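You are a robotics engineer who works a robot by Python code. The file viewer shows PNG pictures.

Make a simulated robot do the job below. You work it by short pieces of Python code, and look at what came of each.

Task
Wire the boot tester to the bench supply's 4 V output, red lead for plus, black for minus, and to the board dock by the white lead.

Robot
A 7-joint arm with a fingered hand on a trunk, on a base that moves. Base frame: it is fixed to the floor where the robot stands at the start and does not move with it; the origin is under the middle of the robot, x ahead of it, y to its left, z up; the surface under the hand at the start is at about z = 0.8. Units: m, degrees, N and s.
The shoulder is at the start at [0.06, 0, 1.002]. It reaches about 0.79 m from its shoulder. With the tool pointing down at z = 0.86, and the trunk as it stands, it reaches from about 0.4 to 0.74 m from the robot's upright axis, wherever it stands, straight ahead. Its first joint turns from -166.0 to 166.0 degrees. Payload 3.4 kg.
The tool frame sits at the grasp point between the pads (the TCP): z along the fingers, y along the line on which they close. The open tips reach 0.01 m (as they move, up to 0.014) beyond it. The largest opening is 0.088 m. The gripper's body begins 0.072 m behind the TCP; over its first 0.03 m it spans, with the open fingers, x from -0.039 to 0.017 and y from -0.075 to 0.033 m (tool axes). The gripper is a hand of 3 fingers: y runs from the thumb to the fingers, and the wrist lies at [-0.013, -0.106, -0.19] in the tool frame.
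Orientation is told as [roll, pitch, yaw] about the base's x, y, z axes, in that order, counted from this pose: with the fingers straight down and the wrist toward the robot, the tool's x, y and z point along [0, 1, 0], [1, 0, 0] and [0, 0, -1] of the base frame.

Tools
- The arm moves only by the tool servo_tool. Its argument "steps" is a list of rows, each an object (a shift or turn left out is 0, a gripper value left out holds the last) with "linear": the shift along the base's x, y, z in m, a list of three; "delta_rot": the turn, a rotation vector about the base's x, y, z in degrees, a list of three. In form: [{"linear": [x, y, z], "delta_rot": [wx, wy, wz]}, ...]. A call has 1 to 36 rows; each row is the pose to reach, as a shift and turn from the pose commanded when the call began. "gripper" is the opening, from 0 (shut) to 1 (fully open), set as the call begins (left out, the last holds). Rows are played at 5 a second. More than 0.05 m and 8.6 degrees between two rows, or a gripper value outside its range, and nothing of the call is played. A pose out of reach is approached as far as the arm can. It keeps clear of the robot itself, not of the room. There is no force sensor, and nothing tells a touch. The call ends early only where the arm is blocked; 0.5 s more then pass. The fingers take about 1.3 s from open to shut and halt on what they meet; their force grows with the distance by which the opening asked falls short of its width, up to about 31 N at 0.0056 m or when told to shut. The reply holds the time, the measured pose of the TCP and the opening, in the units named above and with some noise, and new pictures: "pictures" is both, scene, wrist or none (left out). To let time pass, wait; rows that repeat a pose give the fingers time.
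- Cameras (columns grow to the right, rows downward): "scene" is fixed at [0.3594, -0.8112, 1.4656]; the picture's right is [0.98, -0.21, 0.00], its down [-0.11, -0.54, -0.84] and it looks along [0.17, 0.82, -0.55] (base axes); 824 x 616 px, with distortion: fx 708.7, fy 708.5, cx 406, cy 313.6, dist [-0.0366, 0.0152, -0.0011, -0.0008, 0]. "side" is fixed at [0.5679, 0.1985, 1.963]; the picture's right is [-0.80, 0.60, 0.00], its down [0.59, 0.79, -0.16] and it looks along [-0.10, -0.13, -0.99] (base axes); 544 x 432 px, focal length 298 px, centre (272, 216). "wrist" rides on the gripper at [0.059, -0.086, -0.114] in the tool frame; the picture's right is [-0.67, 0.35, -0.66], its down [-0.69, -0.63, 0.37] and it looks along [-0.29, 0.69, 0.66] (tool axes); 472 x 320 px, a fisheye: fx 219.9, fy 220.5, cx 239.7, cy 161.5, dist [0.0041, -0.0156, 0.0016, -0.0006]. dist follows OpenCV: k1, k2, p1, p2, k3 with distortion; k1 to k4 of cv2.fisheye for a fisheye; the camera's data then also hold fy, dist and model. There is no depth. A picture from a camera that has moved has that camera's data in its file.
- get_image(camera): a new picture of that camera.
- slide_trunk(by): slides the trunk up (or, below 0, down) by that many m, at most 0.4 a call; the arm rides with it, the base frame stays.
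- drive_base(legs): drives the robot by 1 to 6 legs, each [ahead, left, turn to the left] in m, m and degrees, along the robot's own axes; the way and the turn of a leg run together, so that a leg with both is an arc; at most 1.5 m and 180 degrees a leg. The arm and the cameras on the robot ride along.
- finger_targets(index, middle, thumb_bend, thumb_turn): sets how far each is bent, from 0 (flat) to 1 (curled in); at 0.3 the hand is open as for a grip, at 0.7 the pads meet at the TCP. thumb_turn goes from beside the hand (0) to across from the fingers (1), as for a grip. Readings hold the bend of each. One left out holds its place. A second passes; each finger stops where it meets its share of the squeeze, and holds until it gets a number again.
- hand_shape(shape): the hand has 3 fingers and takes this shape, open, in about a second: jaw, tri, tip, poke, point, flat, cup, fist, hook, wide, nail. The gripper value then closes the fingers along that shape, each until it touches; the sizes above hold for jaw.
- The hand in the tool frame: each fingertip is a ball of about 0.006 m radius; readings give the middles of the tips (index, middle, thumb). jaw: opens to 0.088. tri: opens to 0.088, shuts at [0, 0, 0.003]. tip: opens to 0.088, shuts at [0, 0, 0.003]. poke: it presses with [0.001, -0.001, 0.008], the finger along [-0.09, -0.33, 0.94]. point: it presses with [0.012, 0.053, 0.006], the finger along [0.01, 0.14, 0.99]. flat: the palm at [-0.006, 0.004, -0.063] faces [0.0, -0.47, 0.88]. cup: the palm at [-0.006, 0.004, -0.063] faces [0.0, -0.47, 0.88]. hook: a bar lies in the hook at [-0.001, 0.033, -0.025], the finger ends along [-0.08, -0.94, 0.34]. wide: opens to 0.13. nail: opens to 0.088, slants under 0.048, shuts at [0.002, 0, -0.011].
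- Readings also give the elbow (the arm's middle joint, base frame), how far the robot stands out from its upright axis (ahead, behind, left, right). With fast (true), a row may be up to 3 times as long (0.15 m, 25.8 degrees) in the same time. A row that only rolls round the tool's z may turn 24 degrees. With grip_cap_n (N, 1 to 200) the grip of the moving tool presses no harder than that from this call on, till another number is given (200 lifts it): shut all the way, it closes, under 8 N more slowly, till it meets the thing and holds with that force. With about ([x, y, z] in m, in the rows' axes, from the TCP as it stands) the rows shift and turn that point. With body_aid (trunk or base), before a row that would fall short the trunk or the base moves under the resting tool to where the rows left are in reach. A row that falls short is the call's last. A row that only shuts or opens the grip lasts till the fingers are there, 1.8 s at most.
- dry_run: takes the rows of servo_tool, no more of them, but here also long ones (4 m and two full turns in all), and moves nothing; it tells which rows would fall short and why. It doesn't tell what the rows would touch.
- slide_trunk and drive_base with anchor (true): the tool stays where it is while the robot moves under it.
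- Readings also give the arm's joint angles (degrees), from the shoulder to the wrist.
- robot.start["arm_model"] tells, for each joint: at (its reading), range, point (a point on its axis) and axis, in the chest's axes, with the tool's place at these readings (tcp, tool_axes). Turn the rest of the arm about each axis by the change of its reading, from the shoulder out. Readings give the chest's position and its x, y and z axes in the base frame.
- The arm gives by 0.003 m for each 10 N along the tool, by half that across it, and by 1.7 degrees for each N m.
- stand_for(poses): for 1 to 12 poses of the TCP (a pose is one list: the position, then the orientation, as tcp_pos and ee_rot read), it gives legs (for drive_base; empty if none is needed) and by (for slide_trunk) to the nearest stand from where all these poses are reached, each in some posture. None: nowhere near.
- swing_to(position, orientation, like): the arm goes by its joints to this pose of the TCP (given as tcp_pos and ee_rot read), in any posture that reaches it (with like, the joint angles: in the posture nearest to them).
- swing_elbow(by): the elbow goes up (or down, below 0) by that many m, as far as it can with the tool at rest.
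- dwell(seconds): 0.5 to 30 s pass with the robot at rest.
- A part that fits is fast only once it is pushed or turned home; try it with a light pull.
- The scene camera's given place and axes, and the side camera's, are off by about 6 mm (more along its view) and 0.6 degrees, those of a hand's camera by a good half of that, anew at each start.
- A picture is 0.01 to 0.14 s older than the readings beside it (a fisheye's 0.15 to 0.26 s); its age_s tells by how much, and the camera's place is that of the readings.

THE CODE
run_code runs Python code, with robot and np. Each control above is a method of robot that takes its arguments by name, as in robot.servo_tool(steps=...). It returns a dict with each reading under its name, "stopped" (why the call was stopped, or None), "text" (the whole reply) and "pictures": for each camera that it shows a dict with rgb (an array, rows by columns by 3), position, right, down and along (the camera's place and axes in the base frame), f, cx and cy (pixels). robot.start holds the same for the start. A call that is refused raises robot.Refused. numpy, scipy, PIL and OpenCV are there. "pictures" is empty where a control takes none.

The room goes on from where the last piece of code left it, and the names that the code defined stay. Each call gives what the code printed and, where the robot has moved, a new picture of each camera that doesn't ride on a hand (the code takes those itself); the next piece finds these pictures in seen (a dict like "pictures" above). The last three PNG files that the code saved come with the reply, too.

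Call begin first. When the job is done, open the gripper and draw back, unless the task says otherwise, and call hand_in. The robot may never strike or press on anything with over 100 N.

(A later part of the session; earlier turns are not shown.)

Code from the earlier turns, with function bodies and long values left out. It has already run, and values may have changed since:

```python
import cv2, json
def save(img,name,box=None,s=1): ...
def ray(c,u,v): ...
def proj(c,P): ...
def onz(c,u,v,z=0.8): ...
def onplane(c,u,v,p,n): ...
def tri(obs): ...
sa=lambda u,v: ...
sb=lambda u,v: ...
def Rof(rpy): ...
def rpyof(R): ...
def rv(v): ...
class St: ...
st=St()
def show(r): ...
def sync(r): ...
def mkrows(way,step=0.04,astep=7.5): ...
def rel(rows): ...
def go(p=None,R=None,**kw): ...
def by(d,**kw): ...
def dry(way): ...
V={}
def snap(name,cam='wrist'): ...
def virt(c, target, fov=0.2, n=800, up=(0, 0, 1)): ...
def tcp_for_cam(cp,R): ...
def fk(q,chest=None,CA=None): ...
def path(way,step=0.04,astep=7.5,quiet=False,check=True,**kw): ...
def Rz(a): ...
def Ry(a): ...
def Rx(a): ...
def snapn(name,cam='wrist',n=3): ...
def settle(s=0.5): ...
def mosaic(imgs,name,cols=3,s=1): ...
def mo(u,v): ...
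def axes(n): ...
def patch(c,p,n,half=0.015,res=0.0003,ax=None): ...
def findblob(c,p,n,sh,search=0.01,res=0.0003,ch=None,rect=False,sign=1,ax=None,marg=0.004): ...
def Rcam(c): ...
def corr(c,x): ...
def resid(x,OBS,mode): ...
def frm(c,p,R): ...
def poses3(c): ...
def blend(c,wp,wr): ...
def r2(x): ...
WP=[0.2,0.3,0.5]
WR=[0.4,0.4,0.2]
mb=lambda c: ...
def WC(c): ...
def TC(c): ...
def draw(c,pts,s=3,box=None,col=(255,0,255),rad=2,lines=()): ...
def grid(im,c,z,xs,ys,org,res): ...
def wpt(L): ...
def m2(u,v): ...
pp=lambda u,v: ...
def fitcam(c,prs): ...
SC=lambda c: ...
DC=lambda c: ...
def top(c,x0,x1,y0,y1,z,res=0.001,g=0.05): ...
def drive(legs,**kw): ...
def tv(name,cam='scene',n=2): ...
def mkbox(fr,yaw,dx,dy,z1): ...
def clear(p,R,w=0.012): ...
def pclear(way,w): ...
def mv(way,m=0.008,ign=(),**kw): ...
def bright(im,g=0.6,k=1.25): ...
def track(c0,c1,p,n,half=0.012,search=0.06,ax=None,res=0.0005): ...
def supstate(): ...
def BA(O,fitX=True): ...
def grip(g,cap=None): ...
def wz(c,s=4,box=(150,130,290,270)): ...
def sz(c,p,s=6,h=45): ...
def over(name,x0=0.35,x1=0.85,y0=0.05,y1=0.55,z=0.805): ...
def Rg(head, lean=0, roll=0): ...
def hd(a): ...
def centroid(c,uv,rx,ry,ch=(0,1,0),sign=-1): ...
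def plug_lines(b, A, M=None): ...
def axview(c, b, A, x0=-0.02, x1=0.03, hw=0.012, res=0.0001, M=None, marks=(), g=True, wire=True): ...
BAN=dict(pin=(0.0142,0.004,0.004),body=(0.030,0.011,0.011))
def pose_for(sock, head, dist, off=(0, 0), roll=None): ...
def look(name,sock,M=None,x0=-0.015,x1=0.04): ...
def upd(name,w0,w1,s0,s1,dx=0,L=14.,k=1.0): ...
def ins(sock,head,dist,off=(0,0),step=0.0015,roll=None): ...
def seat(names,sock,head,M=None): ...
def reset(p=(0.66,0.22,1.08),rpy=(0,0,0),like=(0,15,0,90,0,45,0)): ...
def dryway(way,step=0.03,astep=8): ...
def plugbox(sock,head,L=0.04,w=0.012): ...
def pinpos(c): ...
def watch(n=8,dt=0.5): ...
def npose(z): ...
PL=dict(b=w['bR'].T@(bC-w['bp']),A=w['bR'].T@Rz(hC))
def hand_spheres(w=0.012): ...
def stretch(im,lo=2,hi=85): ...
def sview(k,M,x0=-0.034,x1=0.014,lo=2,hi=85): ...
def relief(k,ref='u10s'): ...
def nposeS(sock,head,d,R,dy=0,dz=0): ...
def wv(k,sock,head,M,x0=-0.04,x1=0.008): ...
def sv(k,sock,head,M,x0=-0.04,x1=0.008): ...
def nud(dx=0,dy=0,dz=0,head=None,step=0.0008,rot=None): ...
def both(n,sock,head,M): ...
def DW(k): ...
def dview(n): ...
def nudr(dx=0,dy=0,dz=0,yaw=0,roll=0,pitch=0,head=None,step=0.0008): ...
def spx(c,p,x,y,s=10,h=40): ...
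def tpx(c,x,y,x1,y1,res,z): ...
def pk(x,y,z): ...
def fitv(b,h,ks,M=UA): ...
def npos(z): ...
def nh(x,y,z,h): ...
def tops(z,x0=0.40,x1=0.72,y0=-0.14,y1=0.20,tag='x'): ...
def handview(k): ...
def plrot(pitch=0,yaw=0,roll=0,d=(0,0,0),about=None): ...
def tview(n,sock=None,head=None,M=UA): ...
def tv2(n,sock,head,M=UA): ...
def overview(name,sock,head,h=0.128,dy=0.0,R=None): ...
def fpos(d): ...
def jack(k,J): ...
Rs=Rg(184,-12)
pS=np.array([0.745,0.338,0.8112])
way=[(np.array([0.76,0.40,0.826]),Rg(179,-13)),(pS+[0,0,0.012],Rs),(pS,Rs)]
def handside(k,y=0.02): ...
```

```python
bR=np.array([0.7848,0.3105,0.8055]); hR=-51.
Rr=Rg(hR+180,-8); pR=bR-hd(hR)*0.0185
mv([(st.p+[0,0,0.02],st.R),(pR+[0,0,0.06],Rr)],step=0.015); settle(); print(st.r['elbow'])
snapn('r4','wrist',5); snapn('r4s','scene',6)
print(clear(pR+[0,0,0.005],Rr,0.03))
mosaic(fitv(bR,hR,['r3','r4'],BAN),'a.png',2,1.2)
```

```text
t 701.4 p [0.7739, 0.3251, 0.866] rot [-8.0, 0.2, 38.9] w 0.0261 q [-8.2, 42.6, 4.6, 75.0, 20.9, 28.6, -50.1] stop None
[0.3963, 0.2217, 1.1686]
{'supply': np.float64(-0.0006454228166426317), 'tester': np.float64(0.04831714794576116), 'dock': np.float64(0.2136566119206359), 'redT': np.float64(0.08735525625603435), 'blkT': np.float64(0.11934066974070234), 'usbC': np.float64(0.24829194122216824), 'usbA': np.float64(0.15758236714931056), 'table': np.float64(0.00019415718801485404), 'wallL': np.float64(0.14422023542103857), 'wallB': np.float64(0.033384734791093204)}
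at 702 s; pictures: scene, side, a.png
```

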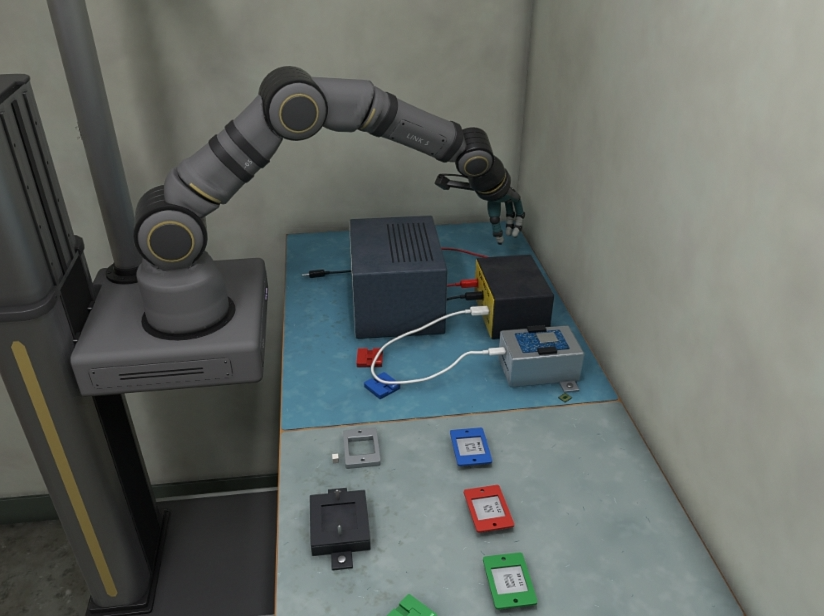

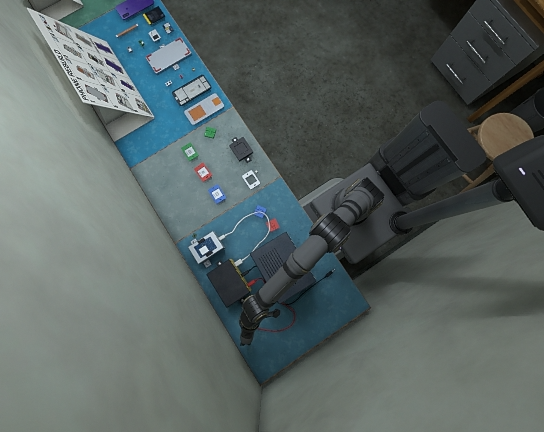

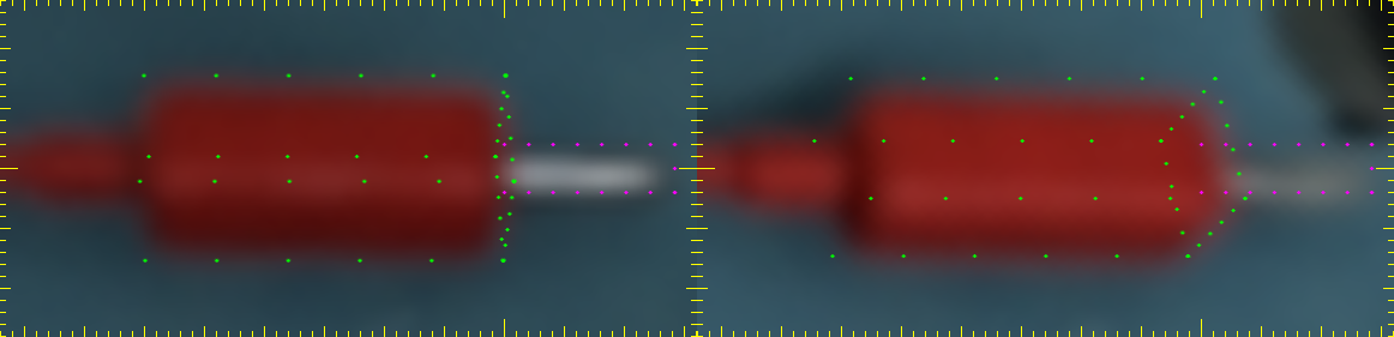

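```python
bR=bR+Rz(hR)@np.array([0.0007,-0.0006,0]); hR=-52.; pR=bR-hd(hR)*0.0190; pR[2]=0.8103
for h in [128,124,120,116]:
    for l in [-8,-6]:
        print(h,l,{k:round(float(v),4) for k,v in clear(pR,Rg(h,l),0.03).items() if v<0.04})
```

```text
128 -8 {'supply': -0.0005, 'table': -0.0, 'wallB': 0.033}
128 -6 {'supply': 0.002, 'table': 0.0002, 'wallB': 0.0324}
124 -8 {'supply': 0.0026, 'table': -0.0, 'wallB': 0.0312}
124 -6 {'supply': 0.0036, 'table': 0.0002, 'wallB': 0.0306}
120 -8 {'supply': 0.0082, 'table': -0.0, 'wallB': 0.0296}
120 -6 {'supply': 0.008, 'table': 0.0002, 'wallB': 0.0291}
116 -8 {'supply': 0.0151, 'table': -0.0, 'wallB': 0.0282}
116 -6 {'supply': 0.014, 'table': 0.0002, 'wallB': 0.0277}
at 702 s; pictures: none, as the robot has not moved
```

```python
Rr=Rg(118,-8)
mv([(pR+[0,0,0.05],Rr),(pR+[0,0,0.015],Rr)],step=0.008,m=0.008,ign=('table',)); go(pR,Rr,step=0.004); settle(); print(np.array(st.r['tcp_pos'])-st.p,st.r['elbow'])
grip(0,7); grip(0,14)
snapn('r5','wrist',4)
go(pR+[0,0,0.02],Rr,step=0.005); settle(); print(st.r['gripper_width'],st.r['fingertips'])
snapn('r6','wrist',4); save(np.hstack([bright(wz(V[k],5,(150,130,290,260))) for k in ['r5','r6']]),'a.png')
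```

```text
t 703.9 p [0.774, 0.325, 0.8251] rot [-8.0, 0.3, 27.8] w 0.0261 q [-15.6, 45.3, -3.2, 78.4, 19.2, 20.0, -36.1] stop None
t 705.3 p [0.7741, 0.3244, 0.8116] rot [-8.0, 0.0, 27.9] w 0.0263 q [-15.0, 46.9, -2.2, 78.5, 19.4, 18.1, -36.7] stop None
[ 0.0009 -0.0002  0.0012] [0.4046, 0.2456, 1.1524]
w 0.0066 [[0.0077, 0.0083, 0.0036], [-0.007, 0.0094, 0.0025], [0.0002, -0.0107, 0.0029]] [0.66, 0.67, 0.66, 1.0] dp [1.8 1.1 2.4]
w 0.0058 [[0.0067, 0.0086, 0.0044], [-0.0077, 0.008, 0.0029], [0.0002, -0.0107, 0.0029]] [0.67, 0.68, 0.66, 1.0] dp [1.4 1.8 2.2]
t 710.3 p [0.7724, 0.3256, 0.8292] rot [-7.9, 0.1, 27.8] w 0.0057 q [-16.7, 44.6, -4.7, 78.9, 21.6, 20.3, -37.6] stop None
0.0057 [[0.0078, 0.0084, 0.0033], [-0.0067, 0.0089, 0.0037], [0.0002, -0.0107, 0.0029]]
at 711 s; pictures: scene, side, a.png
```

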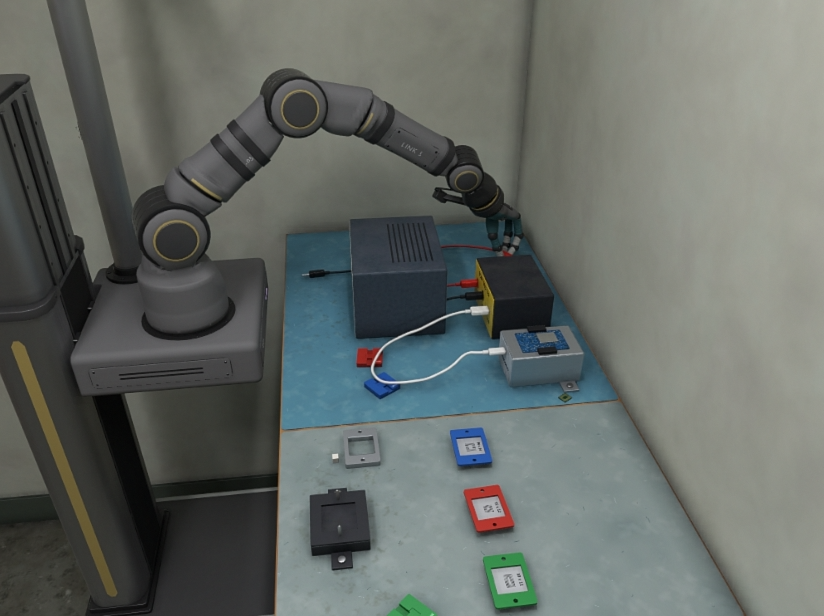

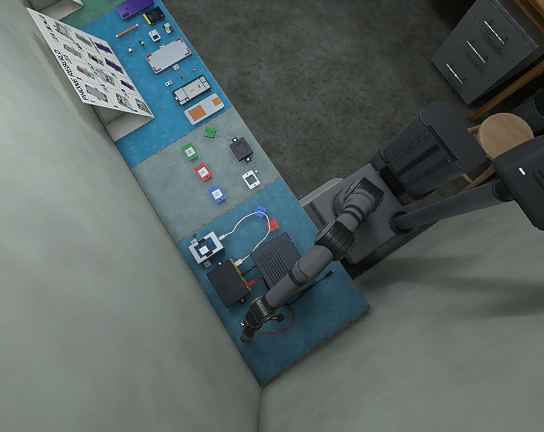

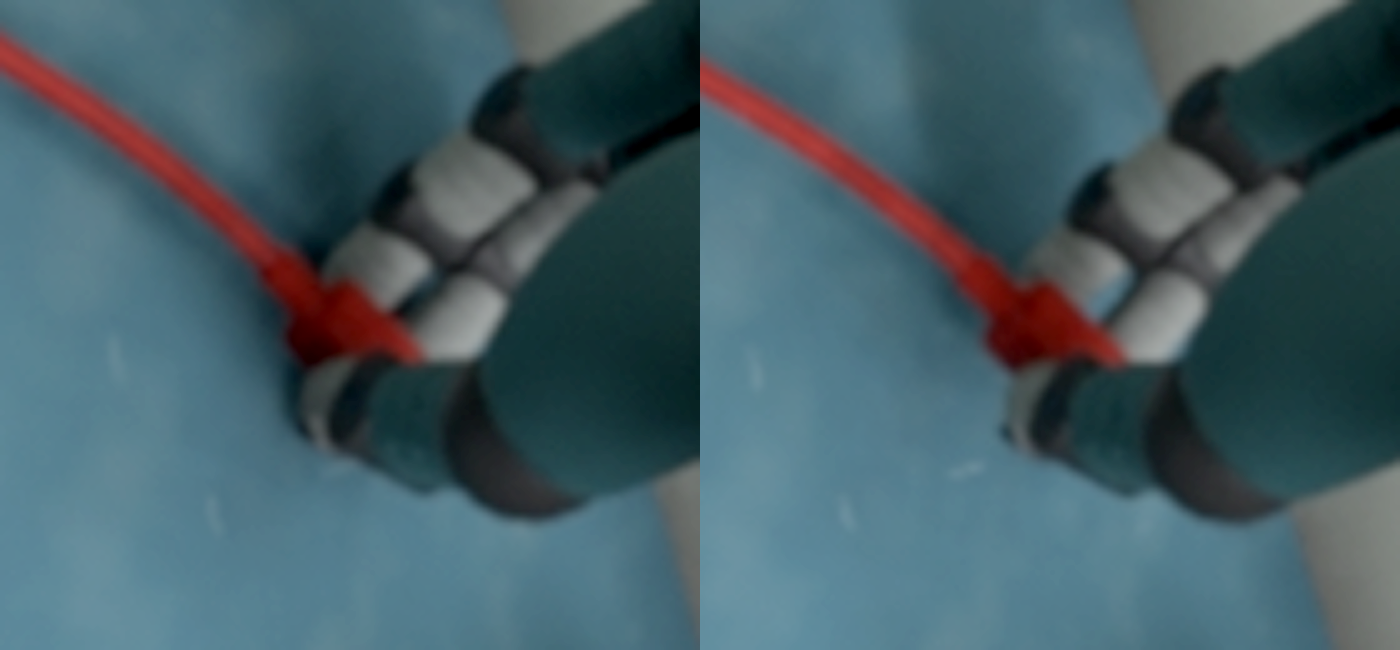

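```python
grip(0,16)
PL['A']=Rr.T@Rz(-62); PL['b']=Rr.T@(hd(-62)*0.0185+np.array([0,0,0.8055-0.8120]))+np.array([0,-0.001,0]); print(PL)
mv([(pR+[0,0,0.07],Rr),([0.75,0.29,0.97],Rg(135,-8)),([0.72,0.20,1.02],Rg(155,-8))],step=0.012,astep=4,m=0.008); settle(); print(st.r['gripper_width'],st.r['elbow'])
snapn('r7','wrist',4); snapn('r7s','scene',8)
save(bright(V['r7']['rgb']),'a.png',None,2)
```

```text
w 0.0052 [[0.0075, 0.0075, 0.0037], [-0.0088, 0.0092, 0.0037], [-0.0003, -0.0107, 0.0027]] [0.67, 0.68, 0.67, 1.0] dp [-0.7  1.1 -1. ]
{'b': array([-0.0174, -0.001 ,  0.009 ]), 'A': array([[-0.9903, -0.    , -0.1392],
       [-0.    ,  1.    , -0.    ],
       [ 0.1392,  0.    , -0.9903]])}
t 717.1 p [0.7208, 0.1996, 1.0198] rot [-8.1, 0.1, 64.8] w 0.0052 q [13.6, 31.6, 9.4, 64.1, 30.6, 69.6, -84.6] stop None
0.0051 [0.3517, 0.1594, 1.2048]
at 718 s; pictures: scene, side, a.png
```

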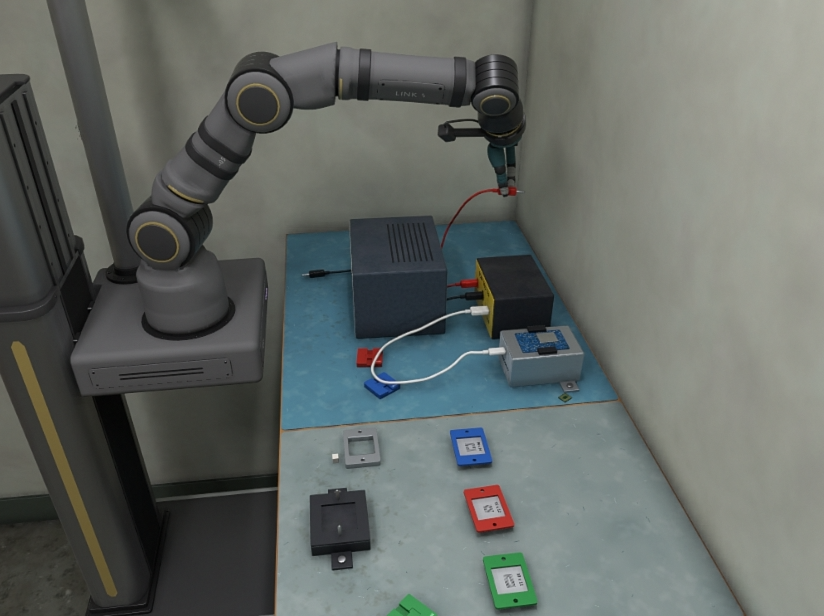

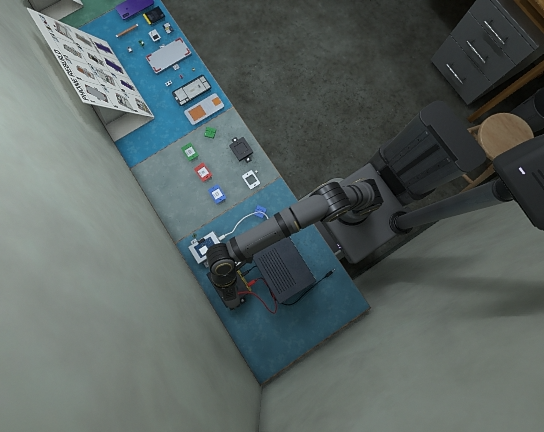

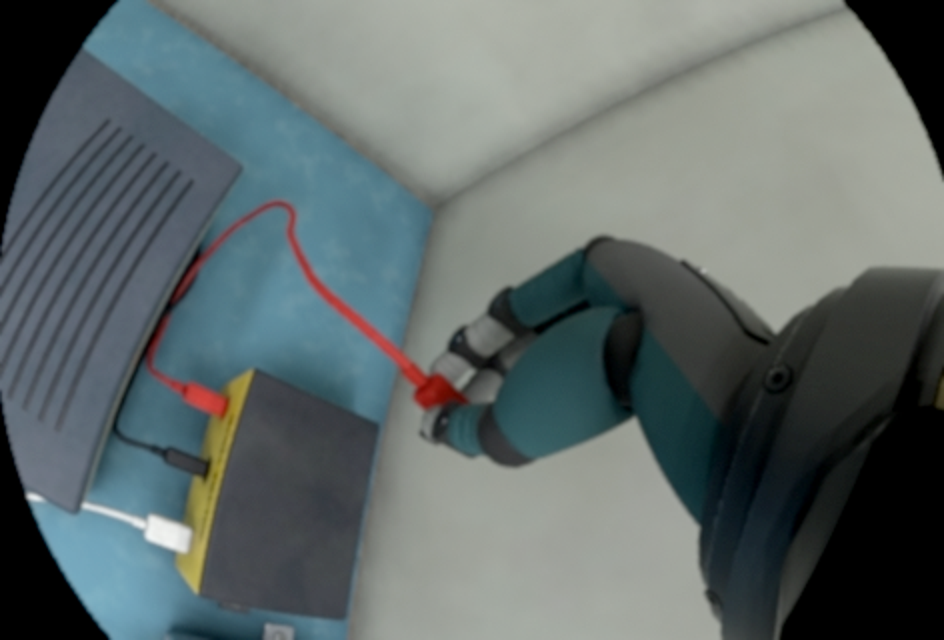

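```python
def inhand(k,cam='s',x0=-0.045,x1=0.02):
    c=V[k]; p,R=blend(c,WP,WR); b=p+R@PL['b']; A=R@PL['A']
    im,up=axview(WC(k) if c['rgb'].shape[1]==472 else SC(k),b,A,x0,x1,0.013,M=BAN); cv2.putText(im,k+' '+str((A.T@up)[1:].round(2)),(20,30),0,0.5,(255,255,0),1); return im
I=[inhand('r7'),inhand('r7s')]
mv([([0.69,0.08,1.04],Rg(160,-8)),([0.66,0.0,1.02],Rg(160,-8))],step=0.010,astep=4,m=0.008); settle(); print(st.r['gripper_width'],st.r['elbow'])
snapn('r8','wrist',4); snapn('r8s','scene',8)
I+=[inhand('r8'),inhand('r8s')]; mosaic(I,'b.png',2,1.05)
save(bright(V['r8']['rgb']),'a.png',None,2)
```

```text
t 722.7 p [0.6589, 0.0009, 1.0195] rot [-8.1, 0.0, 69.8] w 0.0059 q [35.6, 43.0, 7.8, 45.8, 32.4, 93.0, -104.7] stop None
0.0059 [0.3549, 0.0809, 1.1672]
at 723 s; pictures: scene, side, b.png, a.png
```

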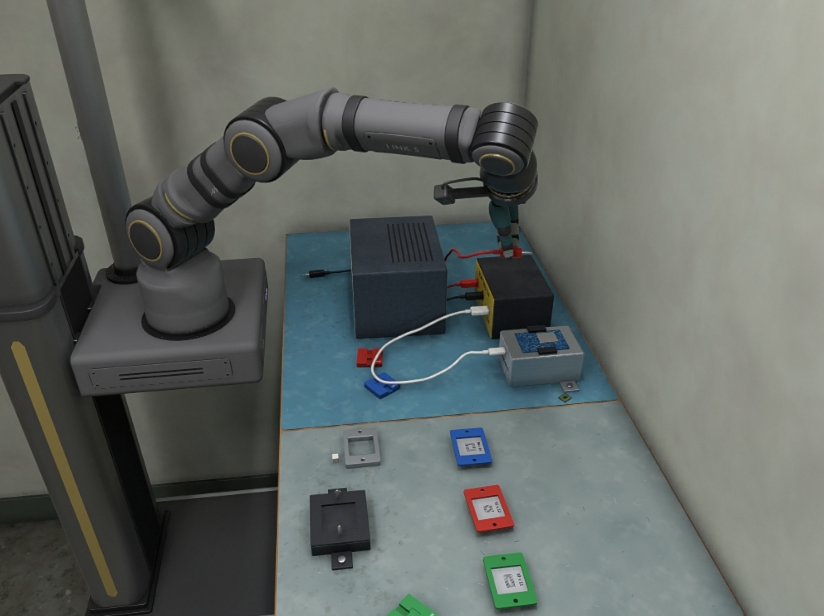

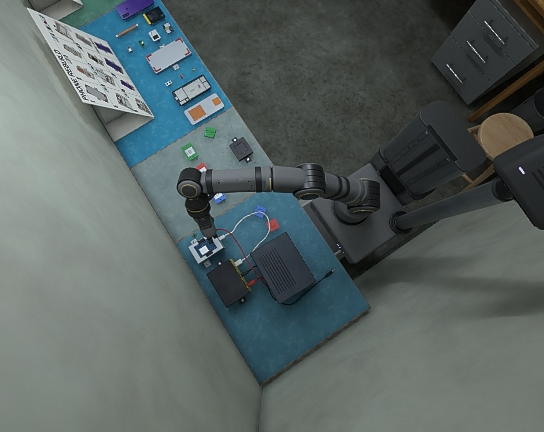

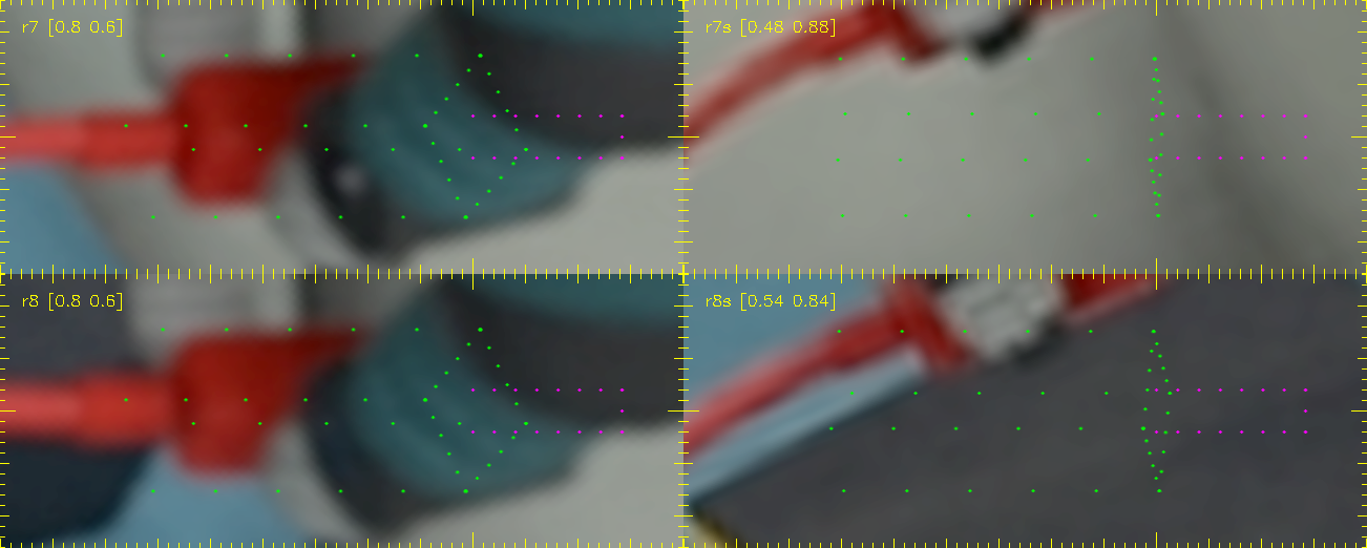

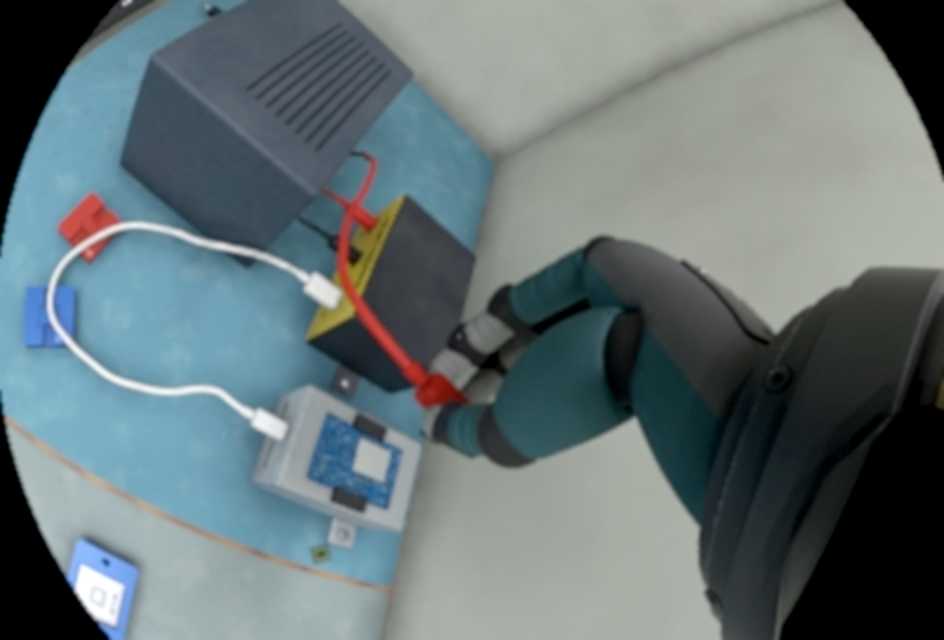

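```python
def inhand(k,scene=False,x0=-0.045,x1=0.02):
    w=WC(k); b=w['bp']+w['bR']@PL['b']; A=w['bR']@PL['A']
    im,up=axview(SC(k+'s') if scene else w,b,A,x0,x1,0.013,M=BAN); cv2.putText(im,k+' '+str((A.T@up)[1:].round(2)),(20,30),0,0.5,(255,255,0),1); return im
mosaic([inhand('r7'),inhand('r7',1),inhand('r8'),inhand('r8',1)],'b.png',2,1.05)
```

```text
at 723 s; pictures: b.png
```

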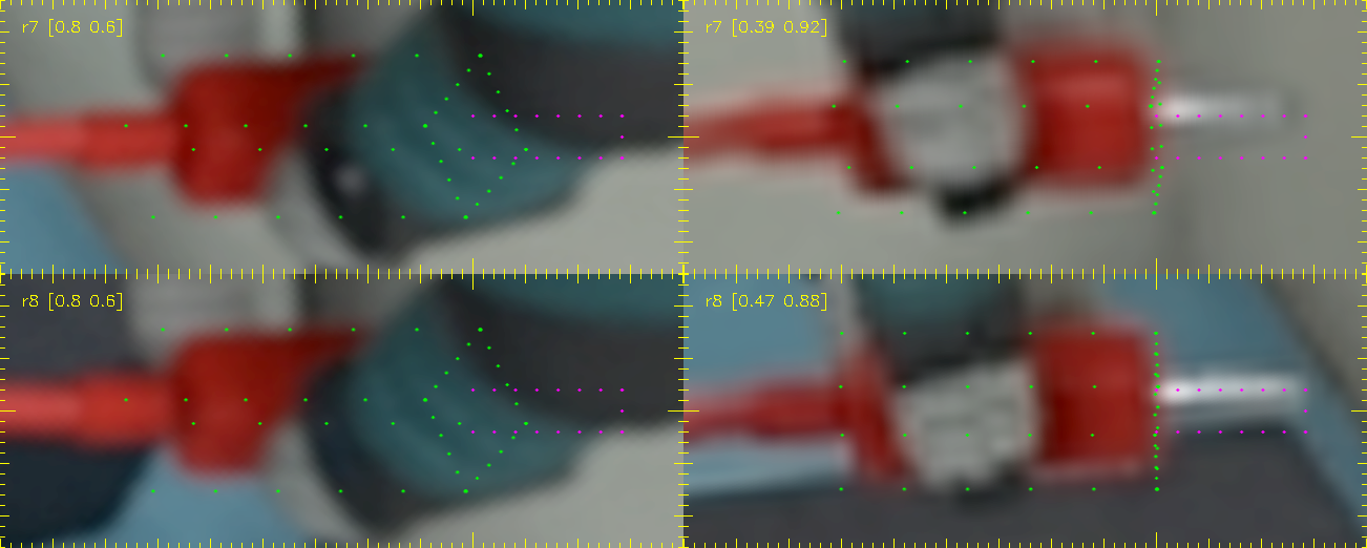

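```python
mv([([0.63,-0.05,0.99],Rg(140,-8)),([0.60,-0.095,0.95],Rg(125,-8))],step=0.008,astep=4,m=0.008); settle(); print(st.r['gripper_width'],st.r['elbow'])
snapn('r9','wrist',4); snapn('r9s','scene',8)
mosaic([inhand('r9'),inhand('r9',1)],'b.png',2,1.05)
save(bright(V['r9']['rgb']),'a.png',None,2)
save(bright(sz(SC('r9s'),[0.62,0.12,0.88],5,90)),'c.png')
```

```text
t 727.4 p [0.599, -0.0952, 0.9493] rot [-7.9, -0.2, 35.4] w 0.0059 q [43.5, 31.0, -1.8, 77.7, 41.3, 65.5, -102.3] stop None
0.0059 [0.305, 0.0832, 1.206]
at 728 s; pictures: scene, side, b.png, a.png, c.png
```

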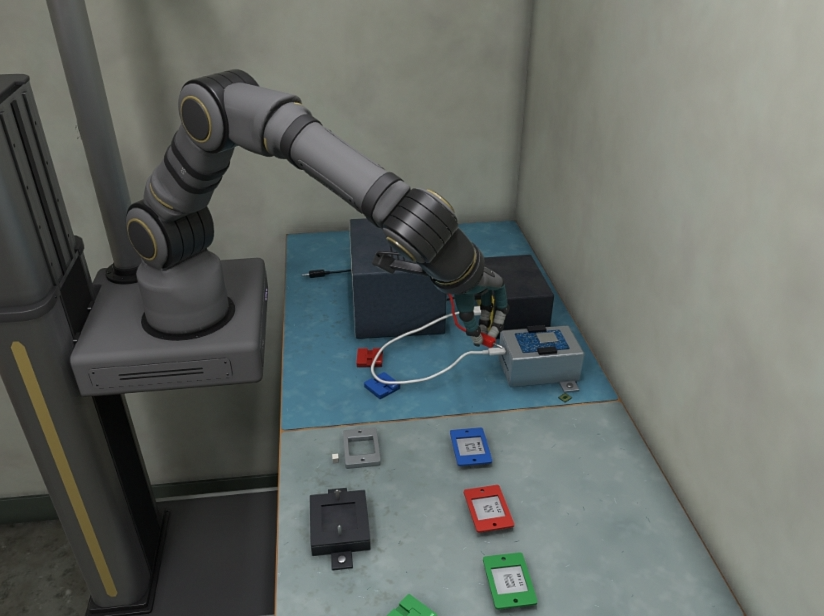

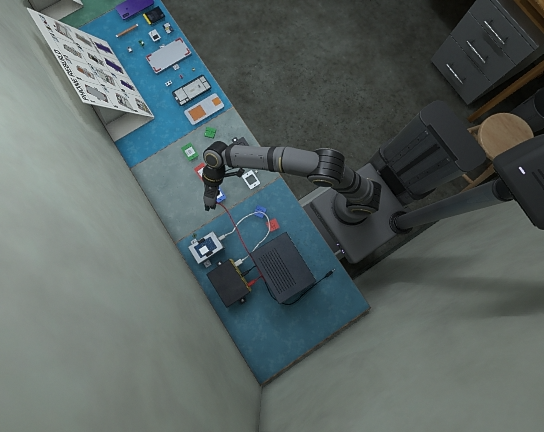

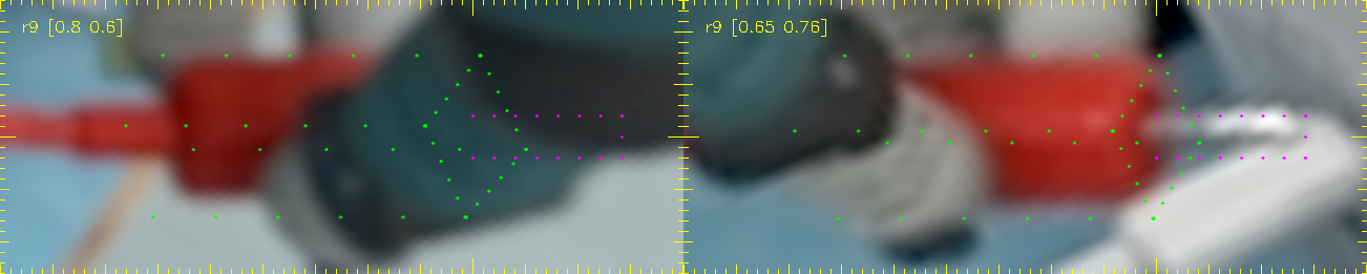

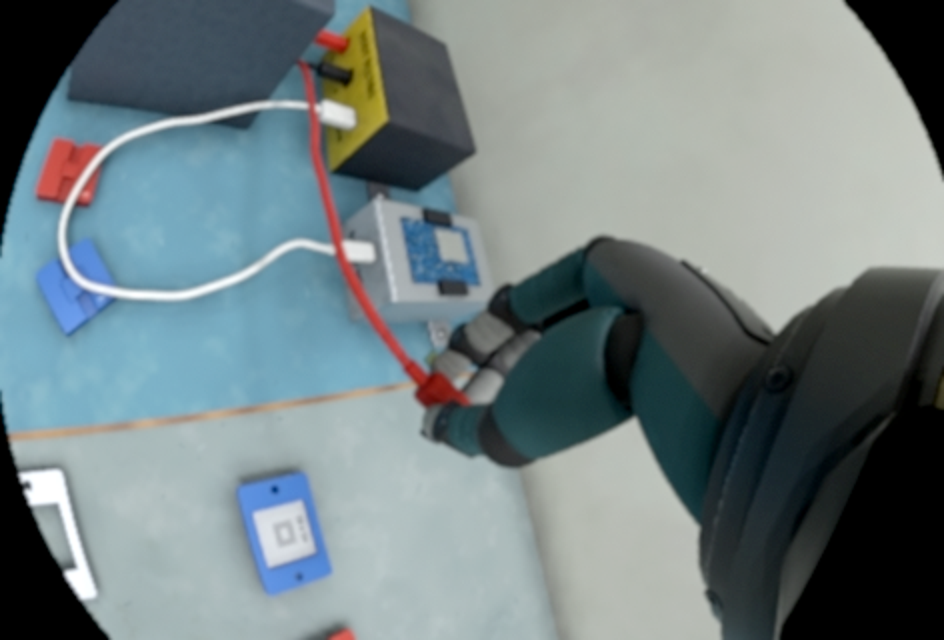

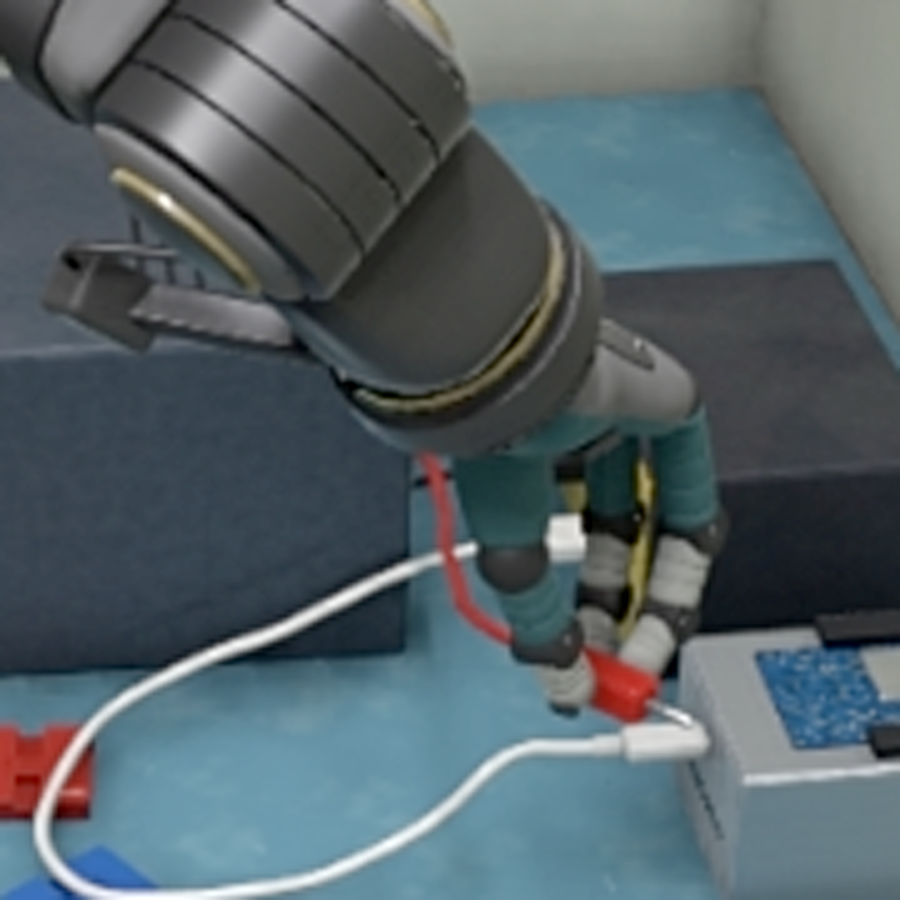

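```python
d=tv('r9d','side',10)
save(bright(top(d,0.42,0.76,-0.12,0.40,0.84,res=0.0004,g=0.02)),'a.png')
save(bright(wz(V['r9'],10,(130,0,210,70))),'b.png')
```

```text
at 728 s; pictures: a.png, b.png
```

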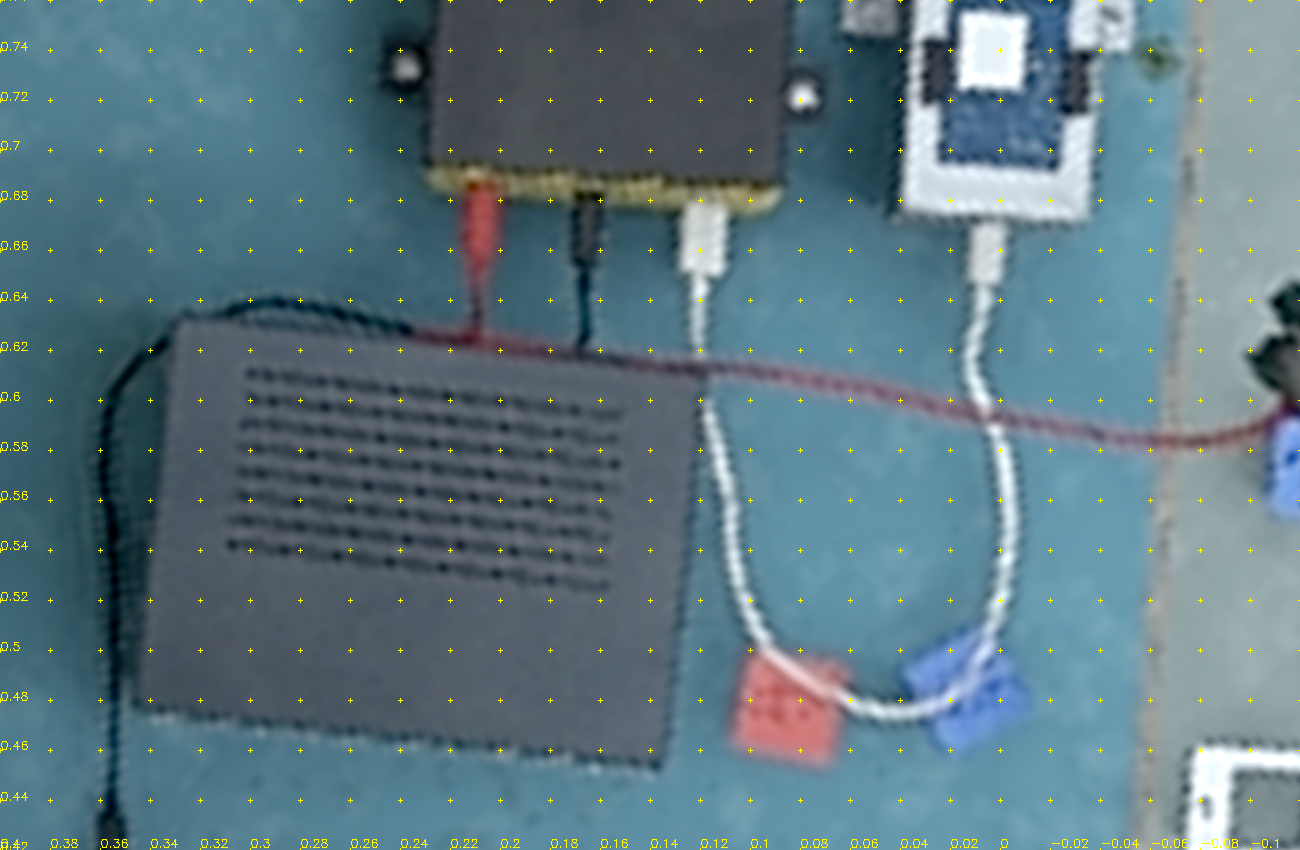

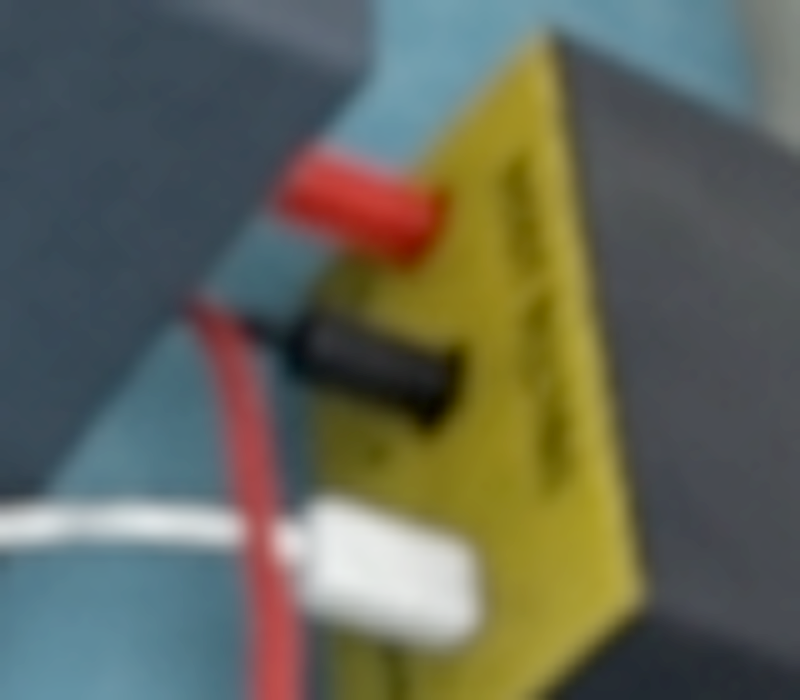

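```python
I=[]
for i,p in enumerate([(0.60,-0.085,1.02),(0.595,-0.105,1.03)]):
    mv([(p,Rg(118,-8))],step=0.005,astep=4,m=0.008); settle(); print(st.r['gripper_width'],((np.array(st.r['tcp_pos'])-st.p)*1000).round(1))
    snapn('r1%d'%i,'wrist',3); d=tv('rd%d'%i,'side',10); I.append(bright(top(d,0.56,0.72,0.02,0.32,0.85,res=0.00045,g=0.02)))
    I.append(inhand('r1%d'%i))
save(np.hstack([I[0],I[2]]),'a.png'); save(np.hstack([I[1],I[3]]),'b.png')
```

```text
t 731.5 p [0.5999, -0.0846, 1.0208] rot [-8.1, -0.1, 27.7] w 0.0062 q [40.8, 23.5, -3.6, 75.9, 38.6, 67.5, -89.1] stop None
0.0062 [-0.2  0.5  0.9]
t 733.5 p [0.595, -0.1058, 1.0303] rot [-8.1, -0.1, 27.7] w 0.0063 q [42.7, 26.4, -4.2, 69.8, 38.7, 71.5, -89.0] stop None
0.0063 [ 0.  -0.9  0.4]
at 734 s; pictures: scene, side, a.png, b.png
```

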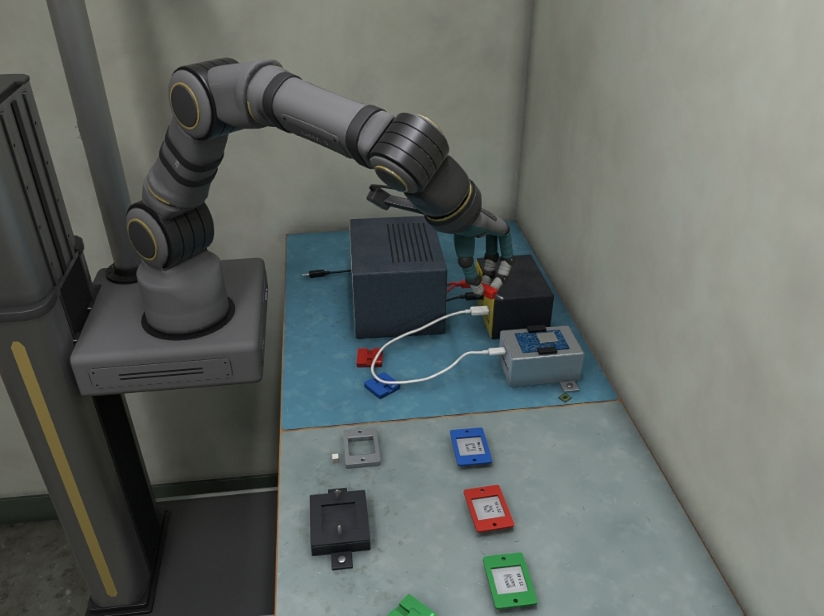

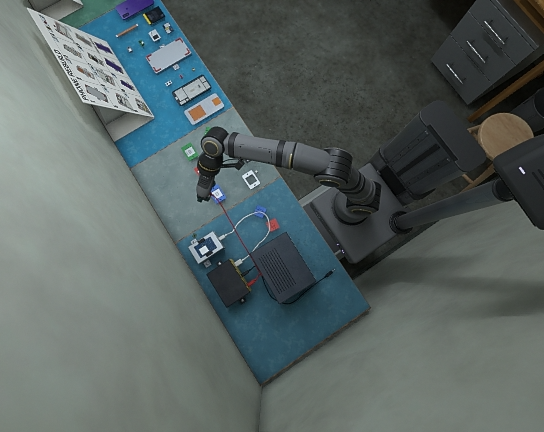

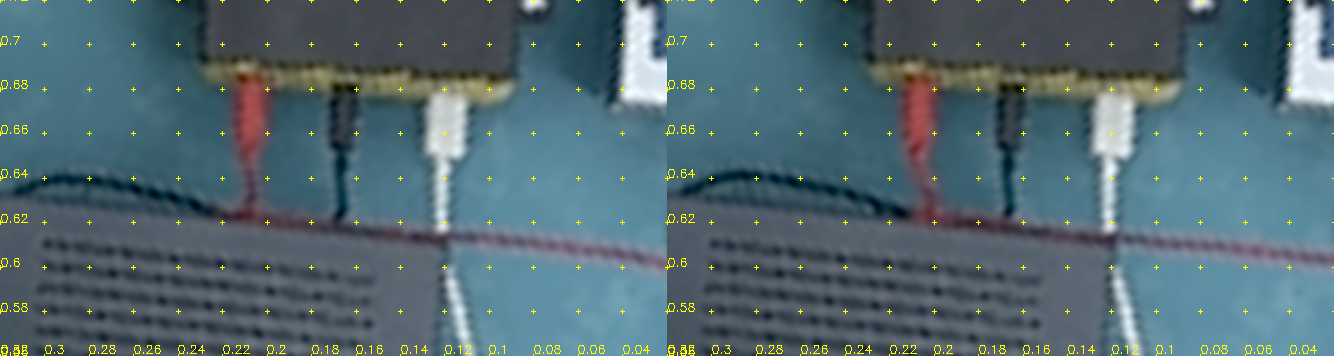

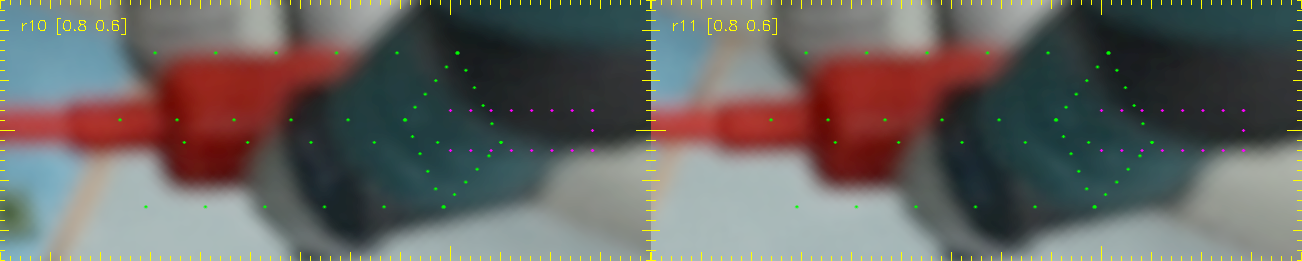

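```python
c=tv('r11s','scene',8)
save(bright(sz(c,[0.635,0.2,0.845],14,30)),'a.png')
save(bright(V['r11']['rgb']),'b.png',None,2)
```

```text
at 734 s; pictures: a.png, b.png
```

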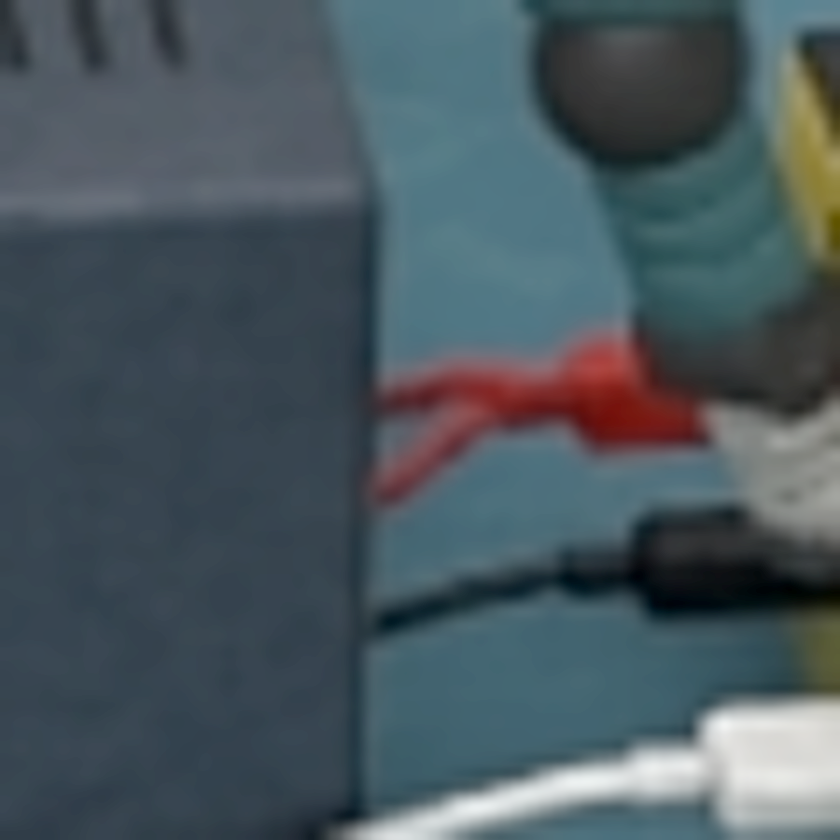

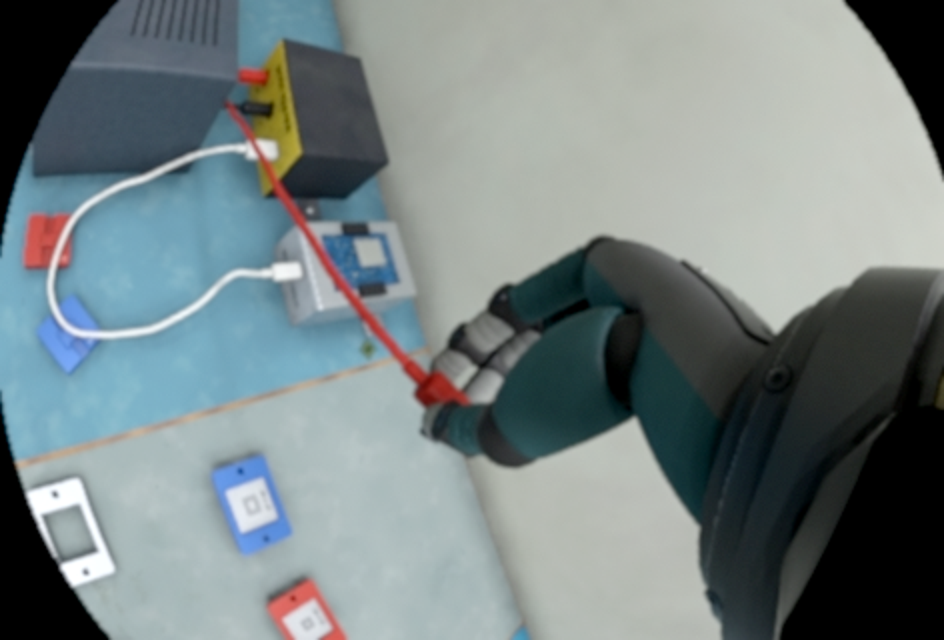

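```python
I=[];J=[]
for i,p in enumerate([(0.594,-0.117,1.036),(0.593,-0.128,1.041)]):
    mv([(p,Rg(116,-8))],step=0.003,astep=4,m=0.008); settle(); print(st.r['gripper_width'],((np.array(st.r['tcp_pos'])-st.p)*1000).round(1),st.r['fingertips'])
    snapn('r2%d'%i,'wrist',3); d=tv('rd%d'%i,'side',10); I.append(bright(top(d,0.56,0.72,0.02,0.32,0.85,res=0.00045,g=0.02)))
    J.append(bright(sz(tv('r2%ds'%i,'scene',6),[0.635,0.2,0.845],11,30)))
save(np.hstack(I),'a.png'); save(np.hstack(J),'b.png'); save(bright(V['r21']['rgb']),'c.png',None,2)
```

```text
t 735.4 p [0.5933, -0.1165, 1.0357] rot [-8.0, 0.0, 25.9] w 0.0063 q [43.2, 27.9, -4.8, 66.6, 38.4, 72.5, -86.9] stop None
0.0063 [-0.6  0.4 -0.2] [[0.007, 0.0082, 0.0042], [-0.0077, 0.008, 0.0033], [0.0004, -0.0104, 0.0019]]
t 737.5 p [0.5923, -0.1278, 1.0404] rot [-8.0, 0.0, 25.8] w 0.0063 q [44.2, 30.2, -5.0, 62.2, 38.5, 74.7, -86.4] stop None
0.0063 [-0.8  0.1 -0.4] [[0.007, 0.0082, 0.0042], [-0.0077, 0.008, 0.0033], [0.0004, -0.0104, 0.0019]]
at 738 s; pictures: scene, side, a.png, b.png, c.png
```

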